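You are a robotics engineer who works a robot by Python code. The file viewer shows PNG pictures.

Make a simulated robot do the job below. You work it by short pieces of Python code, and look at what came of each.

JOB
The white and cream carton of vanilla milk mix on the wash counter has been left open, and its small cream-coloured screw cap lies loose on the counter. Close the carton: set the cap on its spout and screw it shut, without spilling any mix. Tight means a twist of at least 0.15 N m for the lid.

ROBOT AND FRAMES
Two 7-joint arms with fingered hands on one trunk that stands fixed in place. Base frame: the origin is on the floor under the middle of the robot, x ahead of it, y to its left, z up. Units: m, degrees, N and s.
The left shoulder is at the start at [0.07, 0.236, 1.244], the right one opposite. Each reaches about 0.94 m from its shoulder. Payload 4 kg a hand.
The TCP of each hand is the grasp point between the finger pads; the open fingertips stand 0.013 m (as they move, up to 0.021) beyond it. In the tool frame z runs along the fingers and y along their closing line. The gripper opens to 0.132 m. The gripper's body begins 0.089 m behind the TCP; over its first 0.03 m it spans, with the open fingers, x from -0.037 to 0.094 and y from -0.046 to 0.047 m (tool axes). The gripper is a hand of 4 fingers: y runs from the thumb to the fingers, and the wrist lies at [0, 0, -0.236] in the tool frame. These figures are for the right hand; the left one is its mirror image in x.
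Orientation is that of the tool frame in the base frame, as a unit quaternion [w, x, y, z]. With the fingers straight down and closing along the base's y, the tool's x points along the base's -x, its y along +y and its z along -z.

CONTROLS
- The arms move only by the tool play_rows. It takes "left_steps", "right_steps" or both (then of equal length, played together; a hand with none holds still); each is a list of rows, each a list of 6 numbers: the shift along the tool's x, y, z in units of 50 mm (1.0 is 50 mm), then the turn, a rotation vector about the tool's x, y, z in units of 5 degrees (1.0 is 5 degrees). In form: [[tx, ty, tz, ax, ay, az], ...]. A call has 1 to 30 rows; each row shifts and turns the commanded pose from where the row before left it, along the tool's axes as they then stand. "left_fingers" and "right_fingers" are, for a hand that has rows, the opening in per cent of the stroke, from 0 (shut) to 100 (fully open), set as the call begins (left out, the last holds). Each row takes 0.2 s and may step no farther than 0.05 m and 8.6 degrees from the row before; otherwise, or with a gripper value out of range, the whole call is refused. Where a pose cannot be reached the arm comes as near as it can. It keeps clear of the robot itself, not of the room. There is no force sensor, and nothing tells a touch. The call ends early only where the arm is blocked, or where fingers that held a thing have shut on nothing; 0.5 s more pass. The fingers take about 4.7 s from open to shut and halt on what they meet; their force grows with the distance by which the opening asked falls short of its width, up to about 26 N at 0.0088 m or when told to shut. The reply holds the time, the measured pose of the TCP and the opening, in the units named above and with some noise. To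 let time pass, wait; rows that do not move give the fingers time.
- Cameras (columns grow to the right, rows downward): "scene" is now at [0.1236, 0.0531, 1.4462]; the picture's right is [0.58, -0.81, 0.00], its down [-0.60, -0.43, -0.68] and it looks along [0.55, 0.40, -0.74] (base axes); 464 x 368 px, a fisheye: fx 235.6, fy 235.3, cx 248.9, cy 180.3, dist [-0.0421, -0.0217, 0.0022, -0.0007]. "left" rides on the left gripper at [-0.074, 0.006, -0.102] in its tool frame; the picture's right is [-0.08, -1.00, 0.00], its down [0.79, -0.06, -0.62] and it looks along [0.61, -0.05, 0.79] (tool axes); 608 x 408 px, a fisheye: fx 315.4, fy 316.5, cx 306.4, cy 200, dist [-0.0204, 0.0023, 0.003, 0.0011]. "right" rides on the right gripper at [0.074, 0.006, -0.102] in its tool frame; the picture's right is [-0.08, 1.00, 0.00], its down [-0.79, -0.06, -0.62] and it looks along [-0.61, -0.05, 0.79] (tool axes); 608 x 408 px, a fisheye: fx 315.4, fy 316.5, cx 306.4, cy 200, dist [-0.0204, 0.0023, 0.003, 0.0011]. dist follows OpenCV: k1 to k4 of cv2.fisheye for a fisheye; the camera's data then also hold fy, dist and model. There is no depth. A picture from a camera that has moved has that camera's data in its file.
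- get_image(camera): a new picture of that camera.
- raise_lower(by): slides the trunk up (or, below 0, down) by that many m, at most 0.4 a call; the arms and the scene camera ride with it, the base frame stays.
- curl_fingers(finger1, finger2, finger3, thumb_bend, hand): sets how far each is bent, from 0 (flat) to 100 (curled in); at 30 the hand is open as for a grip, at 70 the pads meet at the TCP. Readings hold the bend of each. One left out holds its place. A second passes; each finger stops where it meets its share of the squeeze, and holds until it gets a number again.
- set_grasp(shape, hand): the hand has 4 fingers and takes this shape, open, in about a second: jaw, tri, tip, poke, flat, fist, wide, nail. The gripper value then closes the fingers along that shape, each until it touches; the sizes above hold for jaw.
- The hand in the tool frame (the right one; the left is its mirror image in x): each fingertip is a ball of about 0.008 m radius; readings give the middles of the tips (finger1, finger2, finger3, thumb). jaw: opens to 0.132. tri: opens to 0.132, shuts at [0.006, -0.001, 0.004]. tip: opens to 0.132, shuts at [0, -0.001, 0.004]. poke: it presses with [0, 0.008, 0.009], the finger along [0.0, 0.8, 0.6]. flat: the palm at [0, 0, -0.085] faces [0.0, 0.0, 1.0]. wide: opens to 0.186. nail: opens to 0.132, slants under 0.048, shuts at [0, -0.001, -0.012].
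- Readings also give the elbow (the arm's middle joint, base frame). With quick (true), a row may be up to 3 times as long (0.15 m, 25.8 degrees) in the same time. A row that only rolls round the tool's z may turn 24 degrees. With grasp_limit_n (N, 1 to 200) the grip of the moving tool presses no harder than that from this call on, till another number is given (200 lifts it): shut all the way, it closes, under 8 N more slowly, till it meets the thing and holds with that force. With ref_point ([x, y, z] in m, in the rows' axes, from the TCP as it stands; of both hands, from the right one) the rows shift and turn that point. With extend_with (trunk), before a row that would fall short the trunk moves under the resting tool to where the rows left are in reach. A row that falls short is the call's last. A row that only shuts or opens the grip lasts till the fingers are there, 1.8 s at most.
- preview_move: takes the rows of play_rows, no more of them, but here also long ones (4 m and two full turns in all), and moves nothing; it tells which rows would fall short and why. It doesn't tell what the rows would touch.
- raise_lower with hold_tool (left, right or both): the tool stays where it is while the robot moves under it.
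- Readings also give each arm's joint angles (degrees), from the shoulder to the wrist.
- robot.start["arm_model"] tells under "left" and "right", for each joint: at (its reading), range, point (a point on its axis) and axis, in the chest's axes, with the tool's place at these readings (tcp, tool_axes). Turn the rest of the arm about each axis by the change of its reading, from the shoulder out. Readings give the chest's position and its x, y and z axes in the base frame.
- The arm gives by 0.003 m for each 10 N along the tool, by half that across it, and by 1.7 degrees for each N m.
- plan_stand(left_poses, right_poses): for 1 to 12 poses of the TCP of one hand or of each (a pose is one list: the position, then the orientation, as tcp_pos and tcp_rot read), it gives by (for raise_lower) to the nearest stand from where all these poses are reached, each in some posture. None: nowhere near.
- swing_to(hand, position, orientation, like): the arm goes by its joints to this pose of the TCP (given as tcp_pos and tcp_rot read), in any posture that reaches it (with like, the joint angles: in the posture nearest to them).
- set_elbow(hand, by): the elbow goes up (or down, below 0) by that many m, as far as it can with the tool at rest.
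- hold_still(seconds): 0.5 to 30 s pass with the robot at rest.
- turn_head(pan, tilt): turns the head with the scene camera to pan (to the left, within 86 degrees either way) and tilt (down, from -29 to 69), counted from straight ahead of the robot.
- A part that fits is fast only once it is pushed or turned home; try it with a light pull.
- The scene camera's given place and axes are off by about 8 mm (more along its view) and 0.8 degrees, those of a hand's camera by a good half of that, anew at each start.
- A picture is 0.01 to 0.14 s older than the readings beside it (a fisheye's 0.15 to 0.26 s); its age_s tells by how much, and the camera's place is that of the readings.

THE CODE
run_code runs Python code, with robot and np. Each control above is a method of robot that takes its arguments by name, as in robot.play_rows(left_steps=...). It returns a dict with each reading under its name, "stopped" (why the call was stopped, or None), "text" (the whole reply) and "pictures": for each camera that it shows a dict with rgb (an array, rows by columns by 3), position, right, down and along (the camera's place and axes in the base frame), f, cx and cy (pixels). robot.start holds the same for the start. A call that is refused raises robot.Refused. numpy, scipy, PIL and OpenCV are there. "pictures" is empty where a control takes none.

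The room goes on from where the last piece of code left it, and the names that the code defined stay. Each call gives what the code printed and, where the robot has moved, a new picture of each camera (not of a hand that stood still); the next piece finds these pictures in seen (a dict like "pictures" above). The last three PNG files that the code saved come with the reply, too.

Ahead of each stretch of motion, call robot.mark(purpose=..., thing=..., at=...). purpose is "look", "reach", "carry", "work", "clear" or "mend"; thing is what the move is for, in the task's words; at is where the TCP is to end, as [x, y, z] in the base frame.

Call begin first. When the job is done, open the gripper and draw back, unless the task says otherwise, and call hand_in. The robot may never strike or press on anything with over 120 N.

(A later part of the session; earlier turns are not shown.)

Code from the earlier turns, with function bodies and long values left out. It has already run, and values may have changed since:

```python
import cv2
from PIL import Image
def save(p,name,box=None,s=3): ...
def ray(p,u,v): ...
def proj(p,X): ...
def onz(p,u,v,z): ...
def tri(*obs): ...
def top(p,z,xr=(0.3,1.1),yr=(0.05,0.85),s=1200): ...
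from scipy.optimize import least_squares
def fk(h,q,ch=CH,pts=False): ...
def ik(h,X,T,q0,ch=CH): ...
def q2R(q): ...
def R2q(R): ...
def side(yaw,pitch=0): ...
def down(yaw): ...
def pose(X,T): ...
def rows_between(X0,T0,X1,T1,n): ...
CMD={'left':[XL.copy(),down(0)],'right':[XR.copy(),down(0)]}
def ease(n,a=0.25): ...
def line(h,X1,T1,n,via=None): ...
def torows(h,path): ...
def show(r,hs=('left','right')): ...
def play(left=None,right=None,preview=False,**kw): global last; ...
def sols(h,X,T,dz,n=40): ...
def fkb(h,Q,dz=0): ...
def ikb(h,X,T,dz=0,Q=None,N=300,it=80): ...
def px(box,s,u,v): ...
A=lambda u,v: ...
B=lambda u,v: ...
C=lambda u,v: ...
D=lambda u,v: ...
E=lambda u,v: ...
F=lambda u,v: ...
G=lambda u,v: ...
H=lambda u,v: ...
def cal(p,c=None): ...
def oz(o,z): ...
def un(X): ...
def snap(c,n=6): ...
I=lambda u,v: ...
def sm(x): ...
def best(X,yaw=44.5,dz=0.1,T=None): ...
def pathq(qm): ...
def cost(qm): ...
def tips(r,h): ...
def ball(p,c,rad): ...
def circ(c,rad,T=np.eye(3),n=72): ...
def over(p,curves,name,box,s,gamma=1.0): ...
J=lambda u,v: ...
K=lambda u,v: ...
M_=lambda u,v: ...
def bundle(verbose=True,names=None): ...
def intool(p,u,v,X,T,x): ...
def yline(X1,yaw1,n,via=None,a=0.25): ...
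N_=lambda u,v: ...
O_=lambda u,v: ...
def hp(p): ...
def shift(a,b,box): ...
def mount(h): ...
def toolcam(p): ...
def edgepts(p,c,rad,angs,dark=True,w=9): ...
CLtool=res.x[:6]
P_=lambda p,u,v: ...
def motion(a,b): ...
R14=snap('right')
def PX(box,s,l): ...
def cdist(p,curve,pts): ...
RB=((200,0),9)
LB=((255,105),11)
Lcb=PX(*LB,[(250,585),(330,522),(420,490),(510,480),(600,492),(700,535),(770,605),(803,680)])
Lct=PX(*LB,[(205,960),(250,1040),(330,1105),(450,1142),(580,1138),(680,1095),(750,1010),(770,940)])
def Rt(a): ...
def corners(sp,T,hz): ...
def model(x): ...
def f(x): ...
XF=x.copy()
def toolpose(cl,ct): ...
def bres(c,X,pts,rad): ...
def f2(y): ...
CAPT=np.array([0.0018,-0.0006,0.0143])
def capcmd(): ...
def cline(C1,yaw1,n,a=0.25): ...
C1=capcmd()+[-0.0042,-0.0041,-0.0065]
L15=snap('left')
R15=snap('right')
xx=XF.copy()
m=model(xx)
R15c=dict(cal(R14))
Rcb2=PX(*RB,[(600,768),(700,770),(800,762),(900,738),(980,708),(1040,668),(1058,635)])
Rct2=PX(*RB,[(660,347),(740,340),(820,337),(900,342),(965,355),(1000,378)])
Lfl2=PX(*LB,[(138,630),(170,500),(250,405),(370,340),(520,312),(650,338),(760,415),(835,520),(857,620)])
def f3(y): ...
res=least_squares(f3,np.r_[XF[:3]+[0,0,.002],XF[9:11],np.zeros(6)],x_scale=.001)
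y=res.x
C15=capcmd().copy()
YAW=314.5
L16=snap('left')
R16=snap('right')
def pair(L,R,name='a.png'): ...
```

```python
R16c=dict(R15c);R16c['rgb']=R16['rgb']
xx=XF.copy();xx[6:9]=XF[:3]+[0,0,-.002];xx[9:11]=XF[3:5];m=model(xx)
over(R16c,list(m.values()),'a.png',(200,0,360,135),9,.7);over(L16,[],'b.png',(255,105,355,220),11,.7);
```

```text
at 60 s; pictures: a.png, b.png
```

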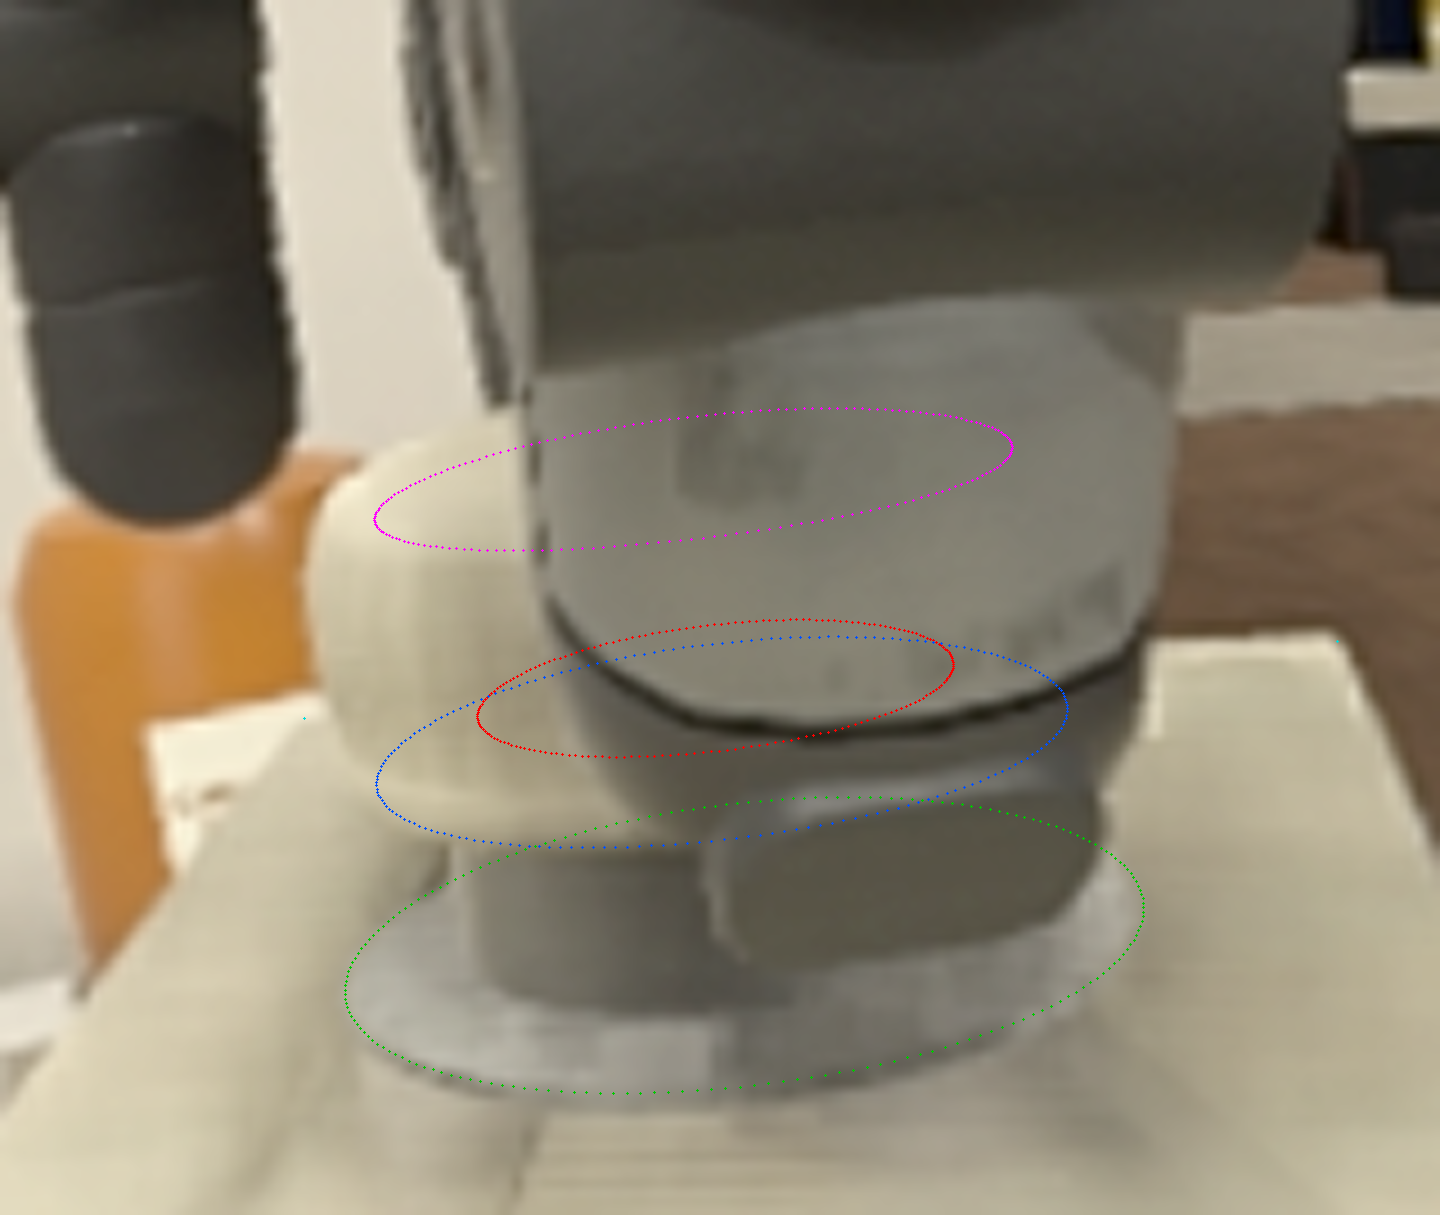

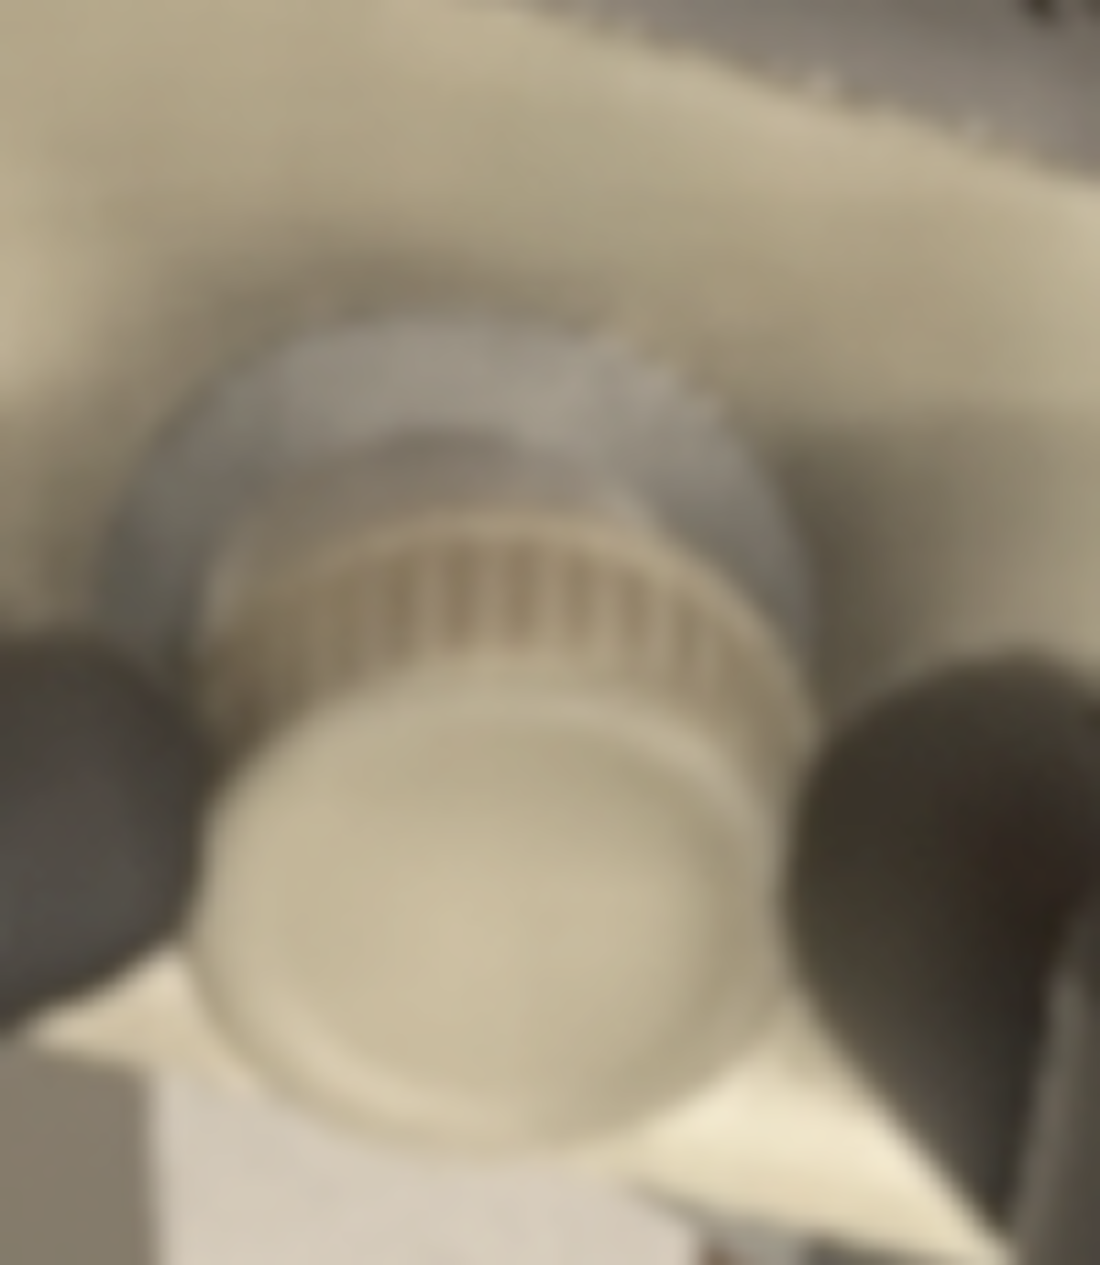

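```python
def fitcap(L,Rcb_,Rct_,Lfl_,Lcb_,Lct_):
    def f3(y):
        x=XF.copy();x[6:11]=y[:5];m=model(x);cl=cal(L,CLtool+np.r_[0,0,0,XF[21:24]]+y[5:11])
        return np.r_[np.r_[cdist(R15c,m['b'],Rcb_),cdist(R15c,m['t'],Rct_),cdist(cl,m['f'],Lfl_),cdist(cl,m['b'],Lcb_),cdist(cl,m['t'],Lct_)]/.5,y[5:8]/.002,y[8:]/np.radians(.3)]
    res=least_squares(f3,np.r_[XF[:3]+[0,0,0],XF[9:11],np.zeros(6)],x_scale=.001);y=res.x
    cl=cal(L,CLtool+np.r_[0,0,0,XF[21:24]]+y[5:11]);Xt,Tt=toolpose(cl,cal(toolcam(L),CLtool))
    print('cap-spout',(y[:3]-XF[:3])*1000,'tool axes',Tt.T@(y[:3]-XF[:3])*1000,'tilt',np.degrees(y[3:5]),'cap in tool',Tt.T@(y[:3]-Xt)*1000,res.fun.std());return y
y16=fitcap(L16,PX(*RB,[(338,780),(365,815),(450,840),(550,851),(640,851)]),PX(*RB,[(325,495),(365,462),(430,432),(510,412)]),
 PX(*LB,[(92,600),(125,490),(200,395),(320,330),(450,308),(590,328),(700,392),(780,485),(815,600)]),
 PX(*LB,[(260,595),(340,542),(420,516),(500,508),(600,519),(700,560),(770,625),(812,710)]),PX(*LB,[(195,960),(245,1055),(330,1122),(450,1160),(570,1153),(690,1100),(770,1010)]))
```

```text
cap-spout [-2.3305 -0.1479 -0.5561] tool axes [ 1.5125 -1.7827  0.5446] tilt [ 2.2023 -3.4871] cap in tool [ 5.0264 -0.6817 16.7495] 0.7655724192442691
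at 60 s; pictures: none, as the robot has not moved
```

```python
robot.mark(purpose='mend',thing='cap',at=[0.706,0.217,1.128])
C=capcmd();T=down(YAW)
p=[(C+d-T@CAPT,T) for d in np.array([[0,0,.0025],[.0005,0,.0045],[.0018,.0001,.0048],[.0021,.00015,.0048]])]
r=play(p)
L17=snap('left');R17=snap('right')
def look(L,R,dz):
    Rc=dict(R15c);Rc['rgb']=R['rgb'];xx=XF.copy();xx[6:9]=XF[:3]+[0,0,dz];xx[9:11]=XF[3:5];m=model(xx)
    over(Rc,list(m.values()),'a.png',(200,0,360,135),9,.8);over(L,[],'b.png',(255,105,355,220),11,.8)
look(L17,R17,.001)
```

```text
t 60.9 stopped None chest [0.008, 0.0015, 1.3438]
left [0.7064 0.2164 1.1296] err mm [ 0.7 -0.1  1.3] deg [-0.11  0.04 -0.15] open 0.0748 [35.0, 64.0, 35.0, 64.0] 
   q [108.5, 6.3, -129.9, 36.3, -82.7, 40.9, 160.5] elbow [0.405, 0.2518, 1.4353] 
   tips [[-0.0231, 0.0655, 0.0055], [0.0004, 0.018, 0.0055], [0.0228, 0.0655, 0.0065], [0.0003, -0.0214, 0.004]]
right [0.7055 0.2142 1.0647] err mm [-1.  -2.3  3.2] deg [-0.   -0.    0.16] open 0.0538 [56.0, 56.0, 56.0, 52.0] 
   q [52.3, 0.3, -91.5, 68.5, 38.8, -28.0, 140.3] elbow [0.3417, -0.2042, 1.1292] 
   tips [[0.0222, 0.0326, 0.0051], [-0.0003, 0.03, 0.0051], [-0.023, 0.0314, 0.0046], [0.0004, -0.0407, 0.0042]]
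at 61 s; pictures: scene, right, left, a.png, b.png
```

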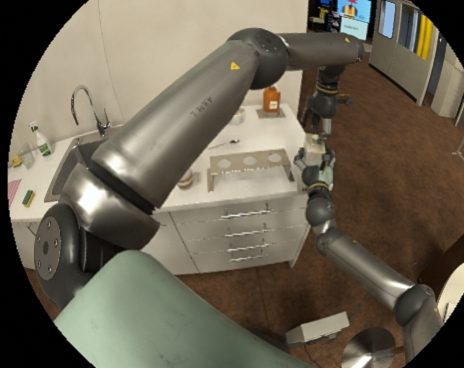

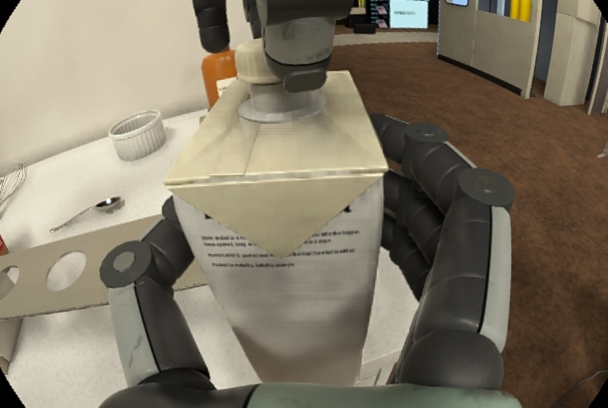

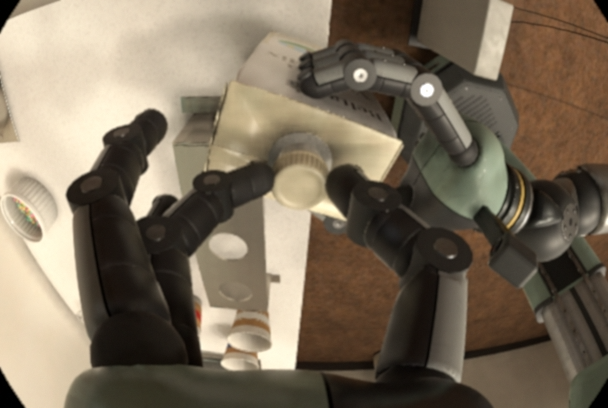

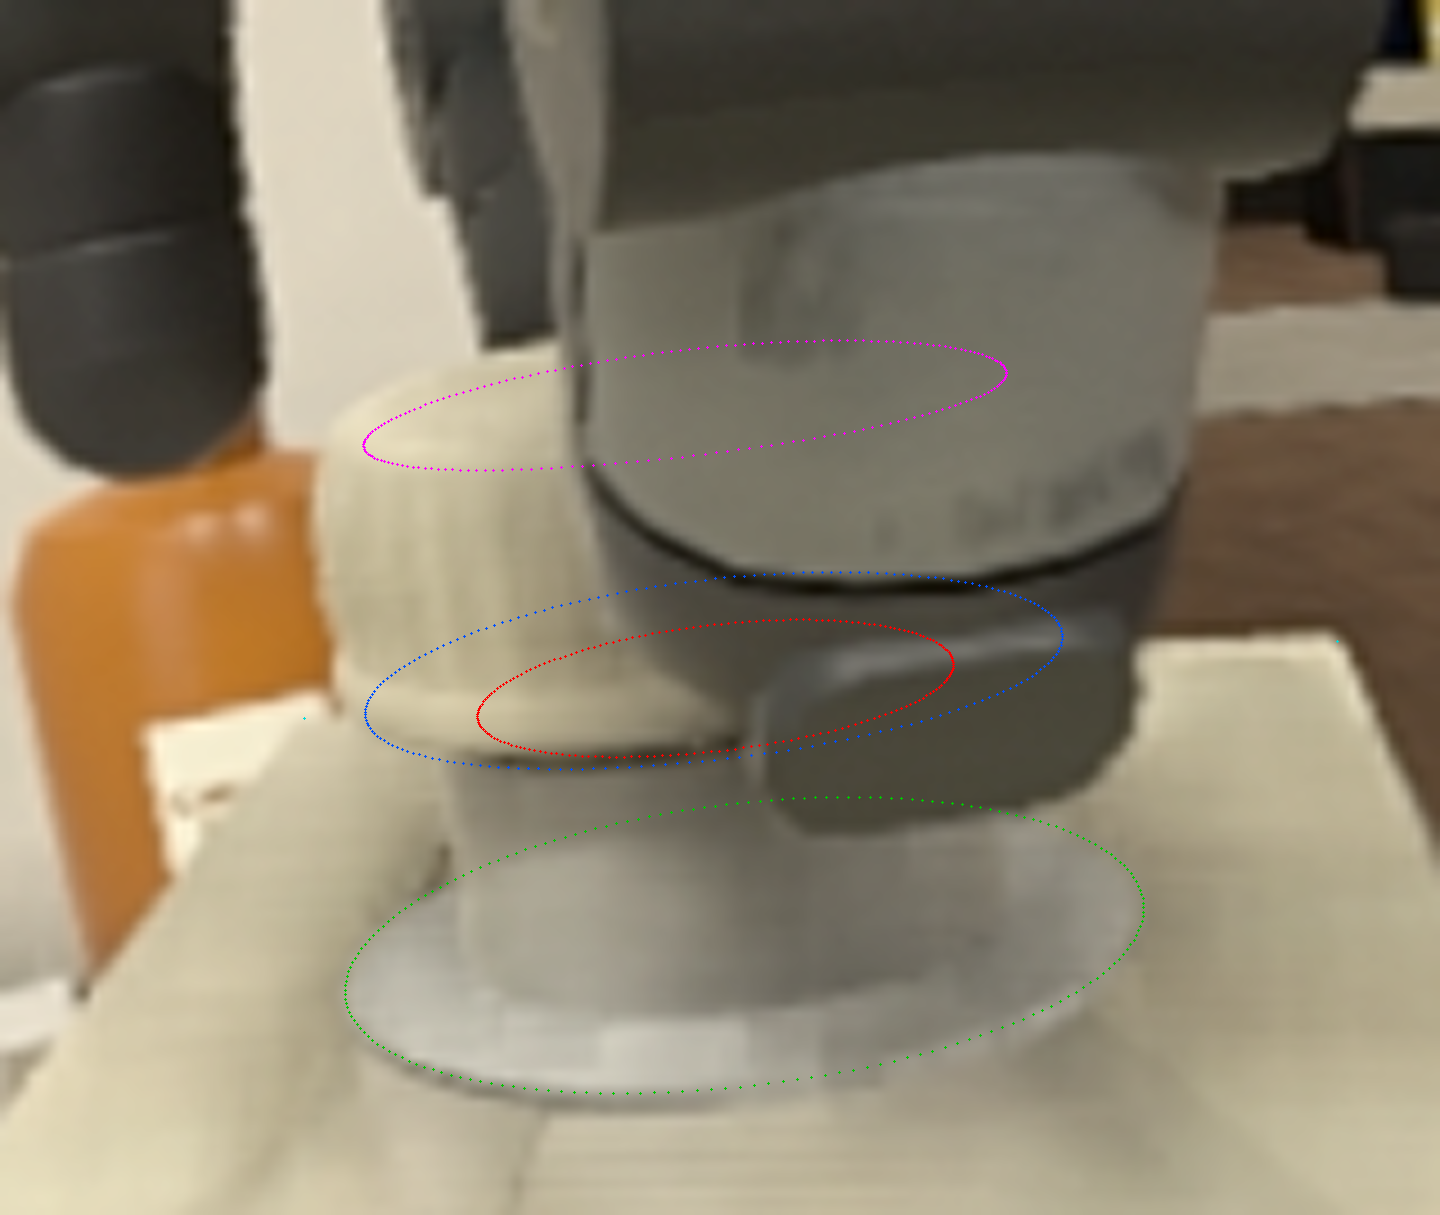

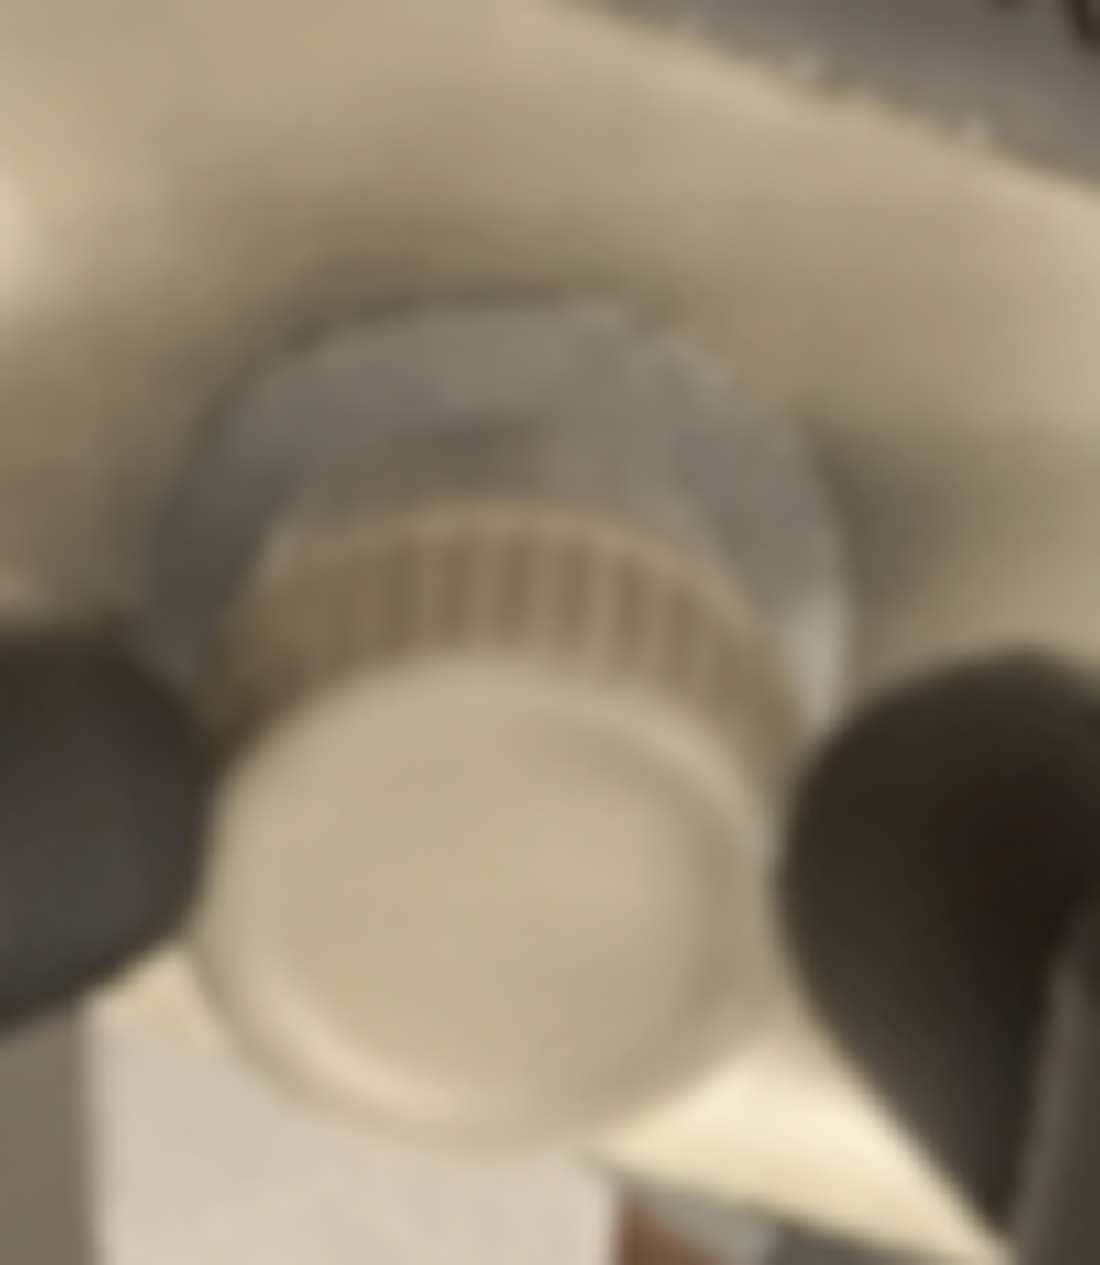

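```python
Lcb_=PX(*LB,[(260,587),(340,534),(420,506),(500,497),(600,508),(700,550),(770,617),(808,700)]);Lct_=PX(*LB,[(193,955),(245,1052),(330,1120),(450,1156),(570,1149),(690,1095),(768,1005)])
y17=fitcap(L17,PX(*RB,[(333,690),(360,727),(450,749),(550,755),(650,749),(730,738)]),PX(*RB,[(335,415),(380,384),(470,356),(550,342)]),
 PX(*LB,[(138,590),(170,480),(245,385),(365,322),(500,298),(630,320),(740,385),(820,480),(853,600)]),Lcb_,Lct_)
d=y17[:3]-XF[:3];d[2]=0
if np.linalg.norm(d)<0.002:
    robot.mark(purpose='carry',thing='cap',at=[0.707,0.216,1.123])
    C17=capcmd()-d;Z17=(y17[:3]-XF[:3])[2]
    p=[(C17+[0,0,-z]-T@CAPT,T) for z in (0,0,.0008,.002,.0032,.0042,.0047)]
    r=play(p)
    L18=snap('left');R18=snap('right');look(L18,R18,Z17-.0047)
    print('cap in hand',shift(L17,L18,(278,152,322,176)),'carton',shift(R17,R18,(200,170,380,270)))
```

```text
cap-spout [-0.607   0.7157  1.9266] tool axes [ 0.9346  0.0692 -1.9271] tilt [ 2.3819 -1.0573] cap in tool [ 5.0302 -0.7393 16.9941] 0.861804700366333
t 62.8 stopped None chest [0.0082, 0.0014, 1.3437]
left [0.7063 0.2135 1.1228] err mm [ 0.  -2.2 -0.8] deg [-0.11  0.04 -0.15] open 0.0745 [35.0, 64.0, 35.0, 64.0] 
   q [107.9, 6.7, -129.0, 36.9, -82.3, 39.7, 161.0] elbow [0.406, 0.2502, 1.4307] 
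   tips [[-0.0231, 0.0655, 0.0055], [0.0004, 0.018, 0.0055], [0.0228, 0.0655, 0.0065], [0.0003, -0.0214, 0.004]]
right [0.7054 0.2141 1.0648] err mm [-1.1 -2.4  3.3] deg [-0.   -0.    0.01] open 0.0538 [56.0, 56.0, 56.0, 52.0] 
   q [52.3, 0.4, -91.5, 68.6, 38.9, -28.0, 140.3] elbow [0.3417, -0.2042, 1.1292] 
   tips [[0.0222, 0.0326, 0.0051], [-0.0003, 0.03, 0.0051], [-0.023, 0.0314, 0.0046], [0.0004, -0.0407, 0.0042]]
cap in hand (array([-0.2237,  0.3383]), 0.9208629138813177) carton (array([0.2118, 0.8175]), 0.9574804496656212)
at 63 s; pictures: scene, right, left, a.png, b.png
```

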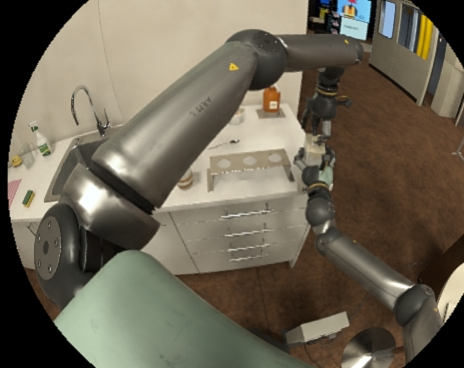

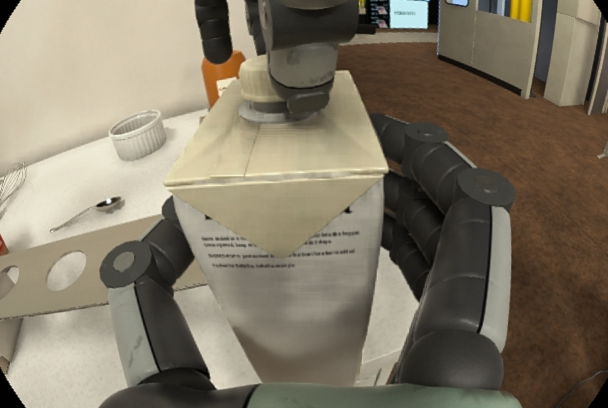

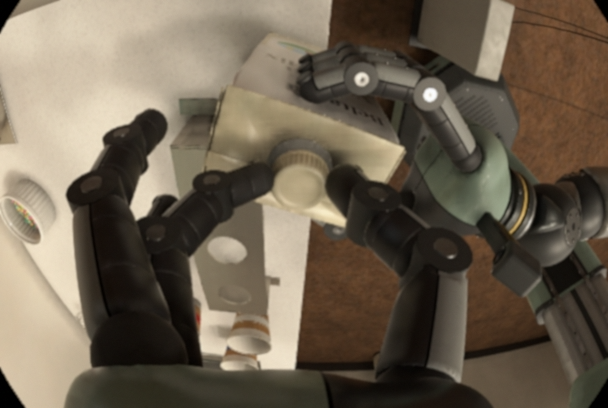

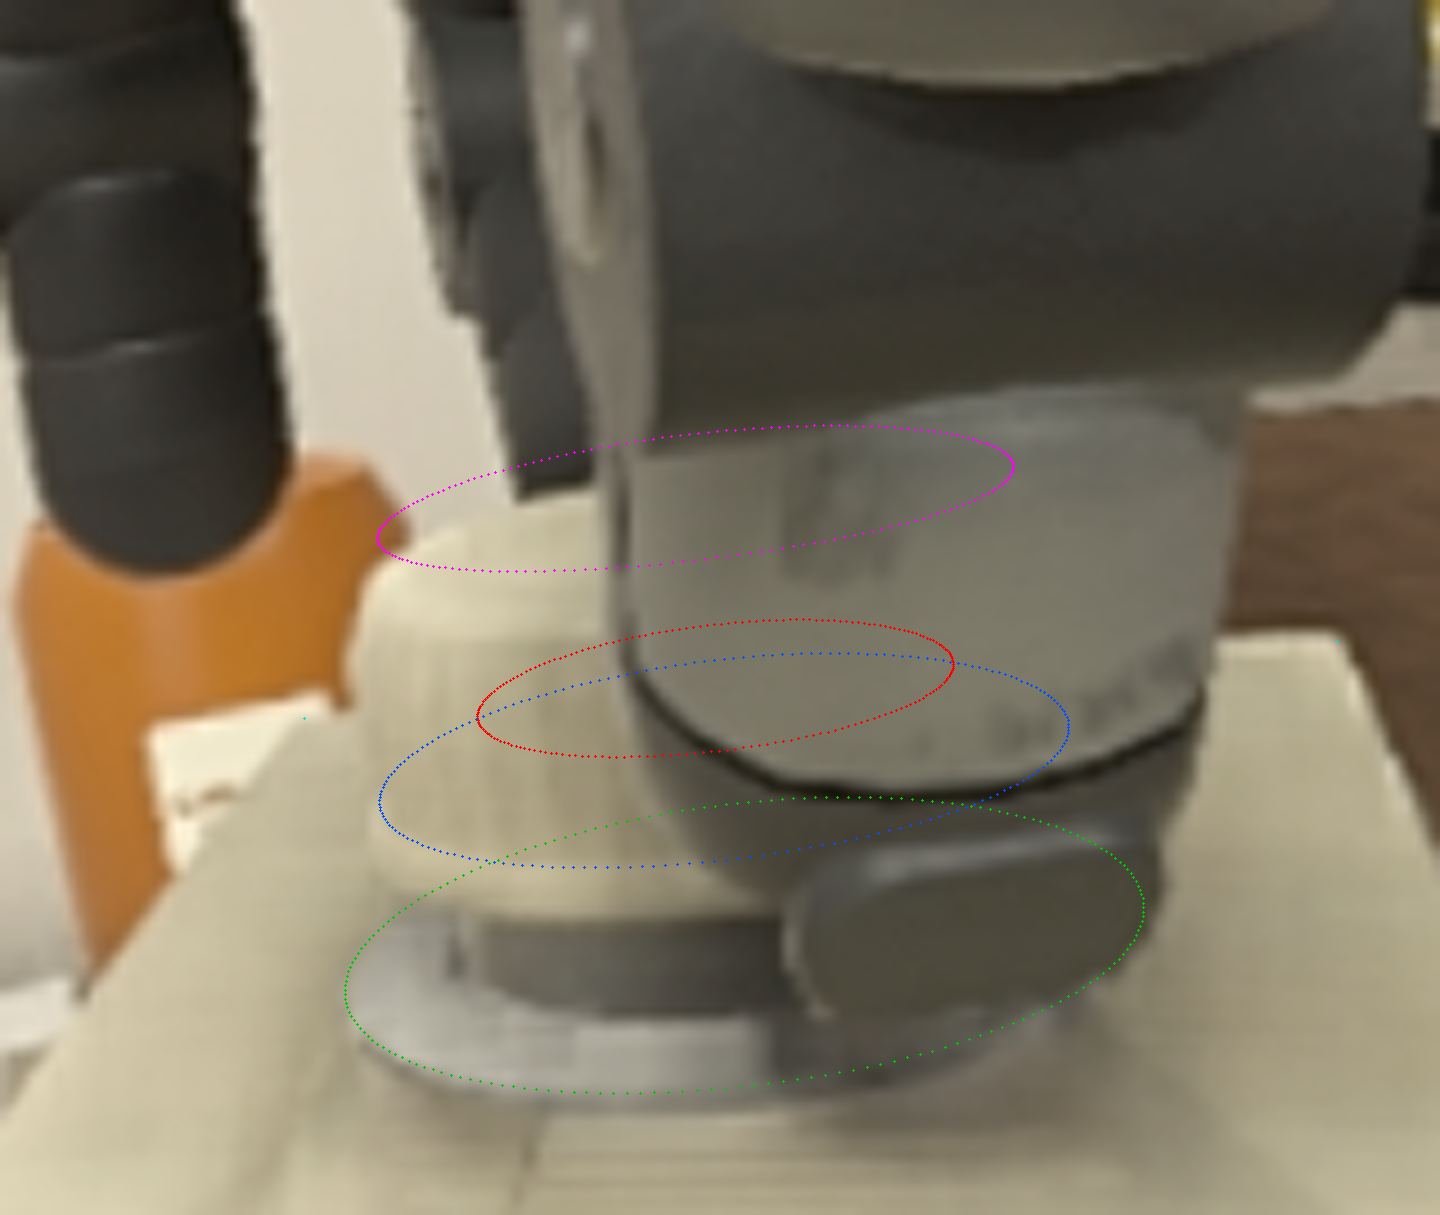

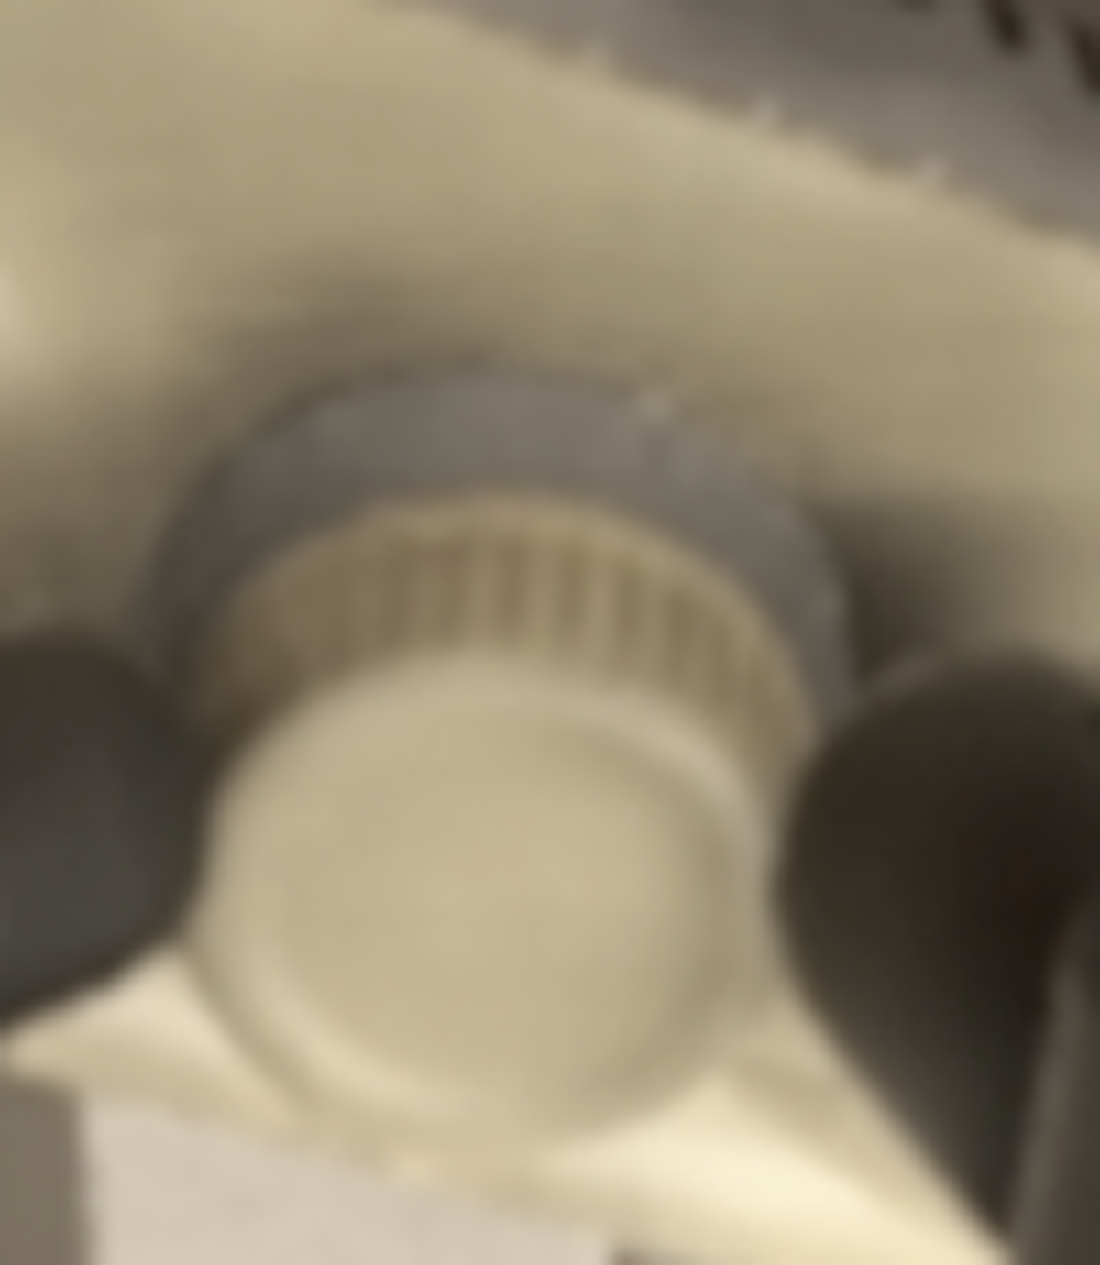

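```python
CAPT=np.array([0.0032,-0.0006,0.0143])
C18=capcmd().copy()
robot.mark(purpose='work',thing='cap',at=[0.705,0.218,1.119])
T=down(YAW)
pre=[(C18+[0,0,-z]-T@CAPT,T) for z in (.0006,.0012)]
sv=[CMD['left'][0].copy(),CMD['left'][1].copy()];CMD['left']=[pre[-1][0],pre[-1][1]]
p=cline(capcmd()+[0,0,-0.0008],YAW-100,15,a=.15);CMD['left']=sv
t=play(pre+p,preview=True)
if 'every row' in t:
    r=play(pre+p);YAW-=100
    L19=snap('left');R19=snap('right');look(L19,R19,-.006)
    print('cap in hand',shift(L17,L19,(278,152,322,176)),'carton',shift(R17,R19,(200,170,380,270)),'bg',shift(R17,R19,(40,100,170,240)))
```

```text
every row is in reach
left fingertips at the last pose, as now bent (base frame): [[0.72, 0.147, 1.116], [0.712, 0.2, 1.117], [0.758, 0.173, 1.116], [0.69, 0.232, 1.118]]
t 66.7 stopped None chest [0.0053, 0.0019, 1.3421]
left [0.7014 0.2149 1.1221] err mm [ 0.1 -0.4  0.5] deg [-0.03  0.11 -0.06] open 0.0741 [35.0, 64.0, 35.0, 64.0] 
   q [114.5, 8.4, -140.5, 51.1, -67.4, 47.4, 75.8] elbow [0.3932, 0.2667, 1.4643] 
   tips [[-0.0231, 0.0655, 0.0055], [0.0, 0.0188, 0.0048], [0.0228, 0.0655, 0.0065], [-0.0001, -0.0203, 0.0043]]
right [0.705  0.2137 1.0649] err mm [-1.5 -2.8  3.4] deg [ 0.1  -0.06  0.06] open 0.0538 [56.0, 56.0, 56.0, 52.0] 
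   q [52.3, 0.4, -91.5, 68.7, 38.9, -28.1, 140.3] elbow [0.3449, -0.205, 1.1273] 
   tips [[0.0222, 0.0326, 0.0051], [-0.0003, 0.03, 0.0051], [-0.023, 0.0314, 0.0046], [0.0004, -0.0407, 0.0042]]
cap in hand (array([-3.0207, -0.1534]), 0.6935938332184213) carton (array([0.0364, 1.6787]), 0.9447268520842304) bg (array([0.0703, 0.2008]), 0.9831355840495536)
at 67 s; pictures: scene, right, left, a.png, b.png
```

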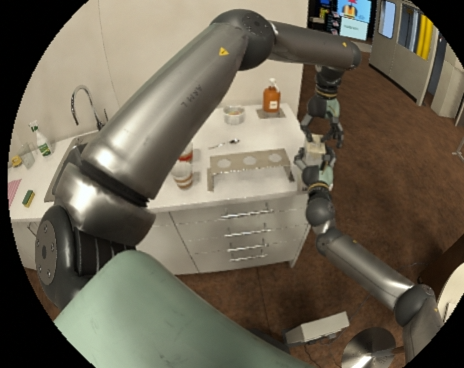

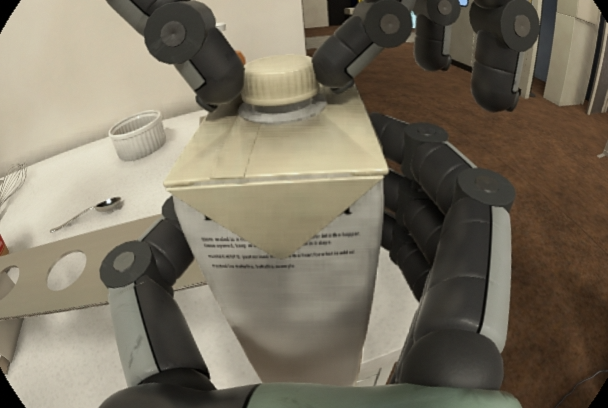

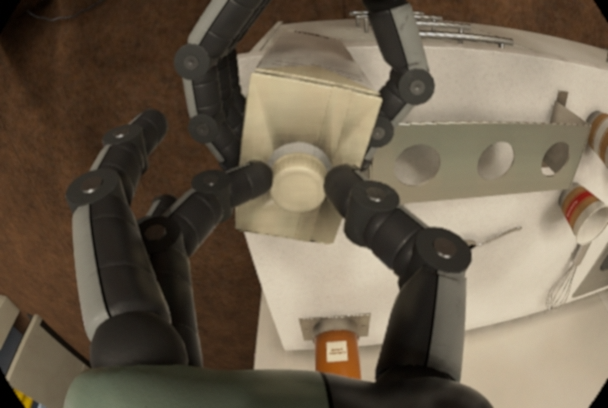

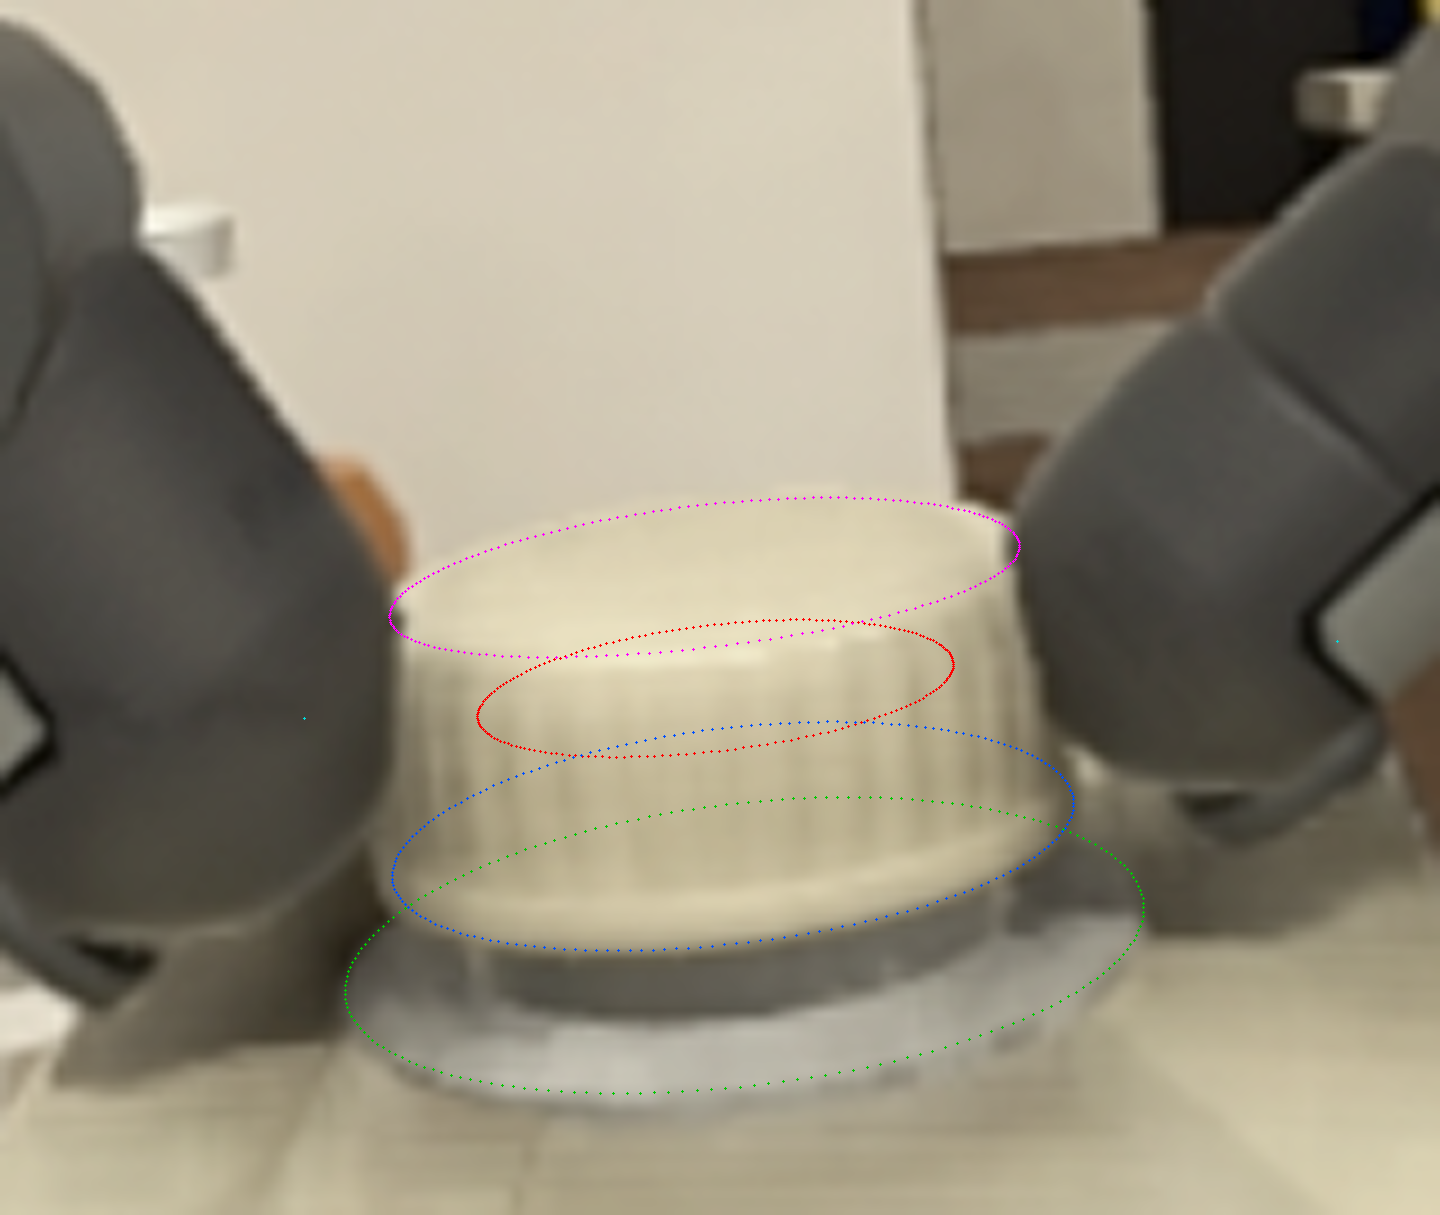

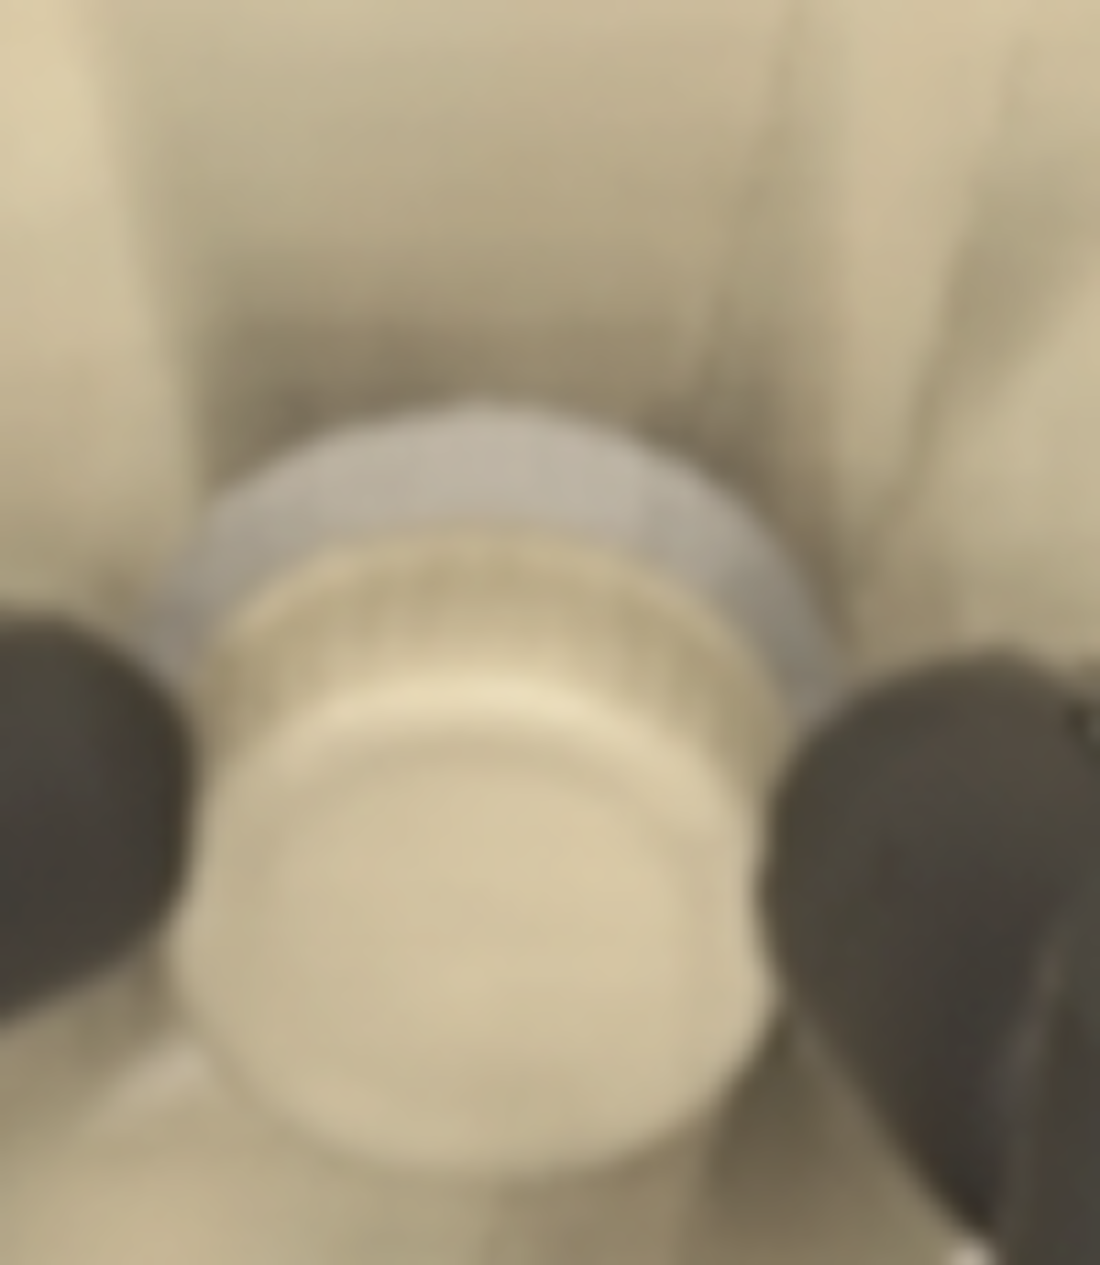

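```python
C=capcmd();C[:2]=[0.7033,0.2173];C[2]-=0.0008
p=cline(C,YAW-115,16,a=.15)
t=play(p,preview=True)
def report(L,R):
    print('carton',shift(R17,R,(200,170,380,270)),'bg',shift(R17,R,(40,100,170,240)))
if 'every row' in t:
    r=play(p);YAW-=115
    L20=snap('left');R20=snap('right');look(L20,R20,-.007);report(L20,R20)
```

```text
every row is in reach
left fingertips at the last pose, as now bent (base frame): [[0.633, 0.231, 1.114], [0.683, 0.216, 1.115], [0.641, 0.186, 1.114], [0.722, 0.222, 1.116]]
t 70.1 stopped None chest [0.0057, 0.0008, 1.3435]
left [0.701  0.2195 1.12  ] err mm [-1.2 -0.9 -0.8] deg [0.   0.   0.16] open 0.0751 [35.0, 64.0, 35.0, 64.0] 
   q [114.0, 9.1, -139.3, 50.8, -68.4, 46.0, -40.1] elbow [0.3935, 0.2698, 1.4633] 
   tips [[-0.0231, 0.0655, 0.0055], [-0.0003, 0.0176, 0.0047], [0.0228, 0.0655, 0.0065], [-0.0004, -0.0202, 0.0043]]
right [0.7047 0.2137 1.065 ] err mm [-1.8 -2.8  3.5] deg [ 0.1  -0.06  0.06] open 0.0538 [56.0, 56.0, 56.0, 52.0] 
   q [52.2, 0.4, -91.5, 68.7, 39.0, -28.0, 140.3] elbow [0.3449, -0.205, 1.1273] 
   tips [[0.0222, 0.0326, 0.0051], [-0.0003, 0.03, 0.0051], [-0.023, 0.0314, 0.0046], [0.0004, -0.0407, 0.0042]]
carton (array([0.4759, 2.4651]), 0.3363269166483246) bg (array([ 0.2987, -0.0408]), 0.4387772764274016)
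at 70 s; pictures: scene, right, left, a.png, b.png
```

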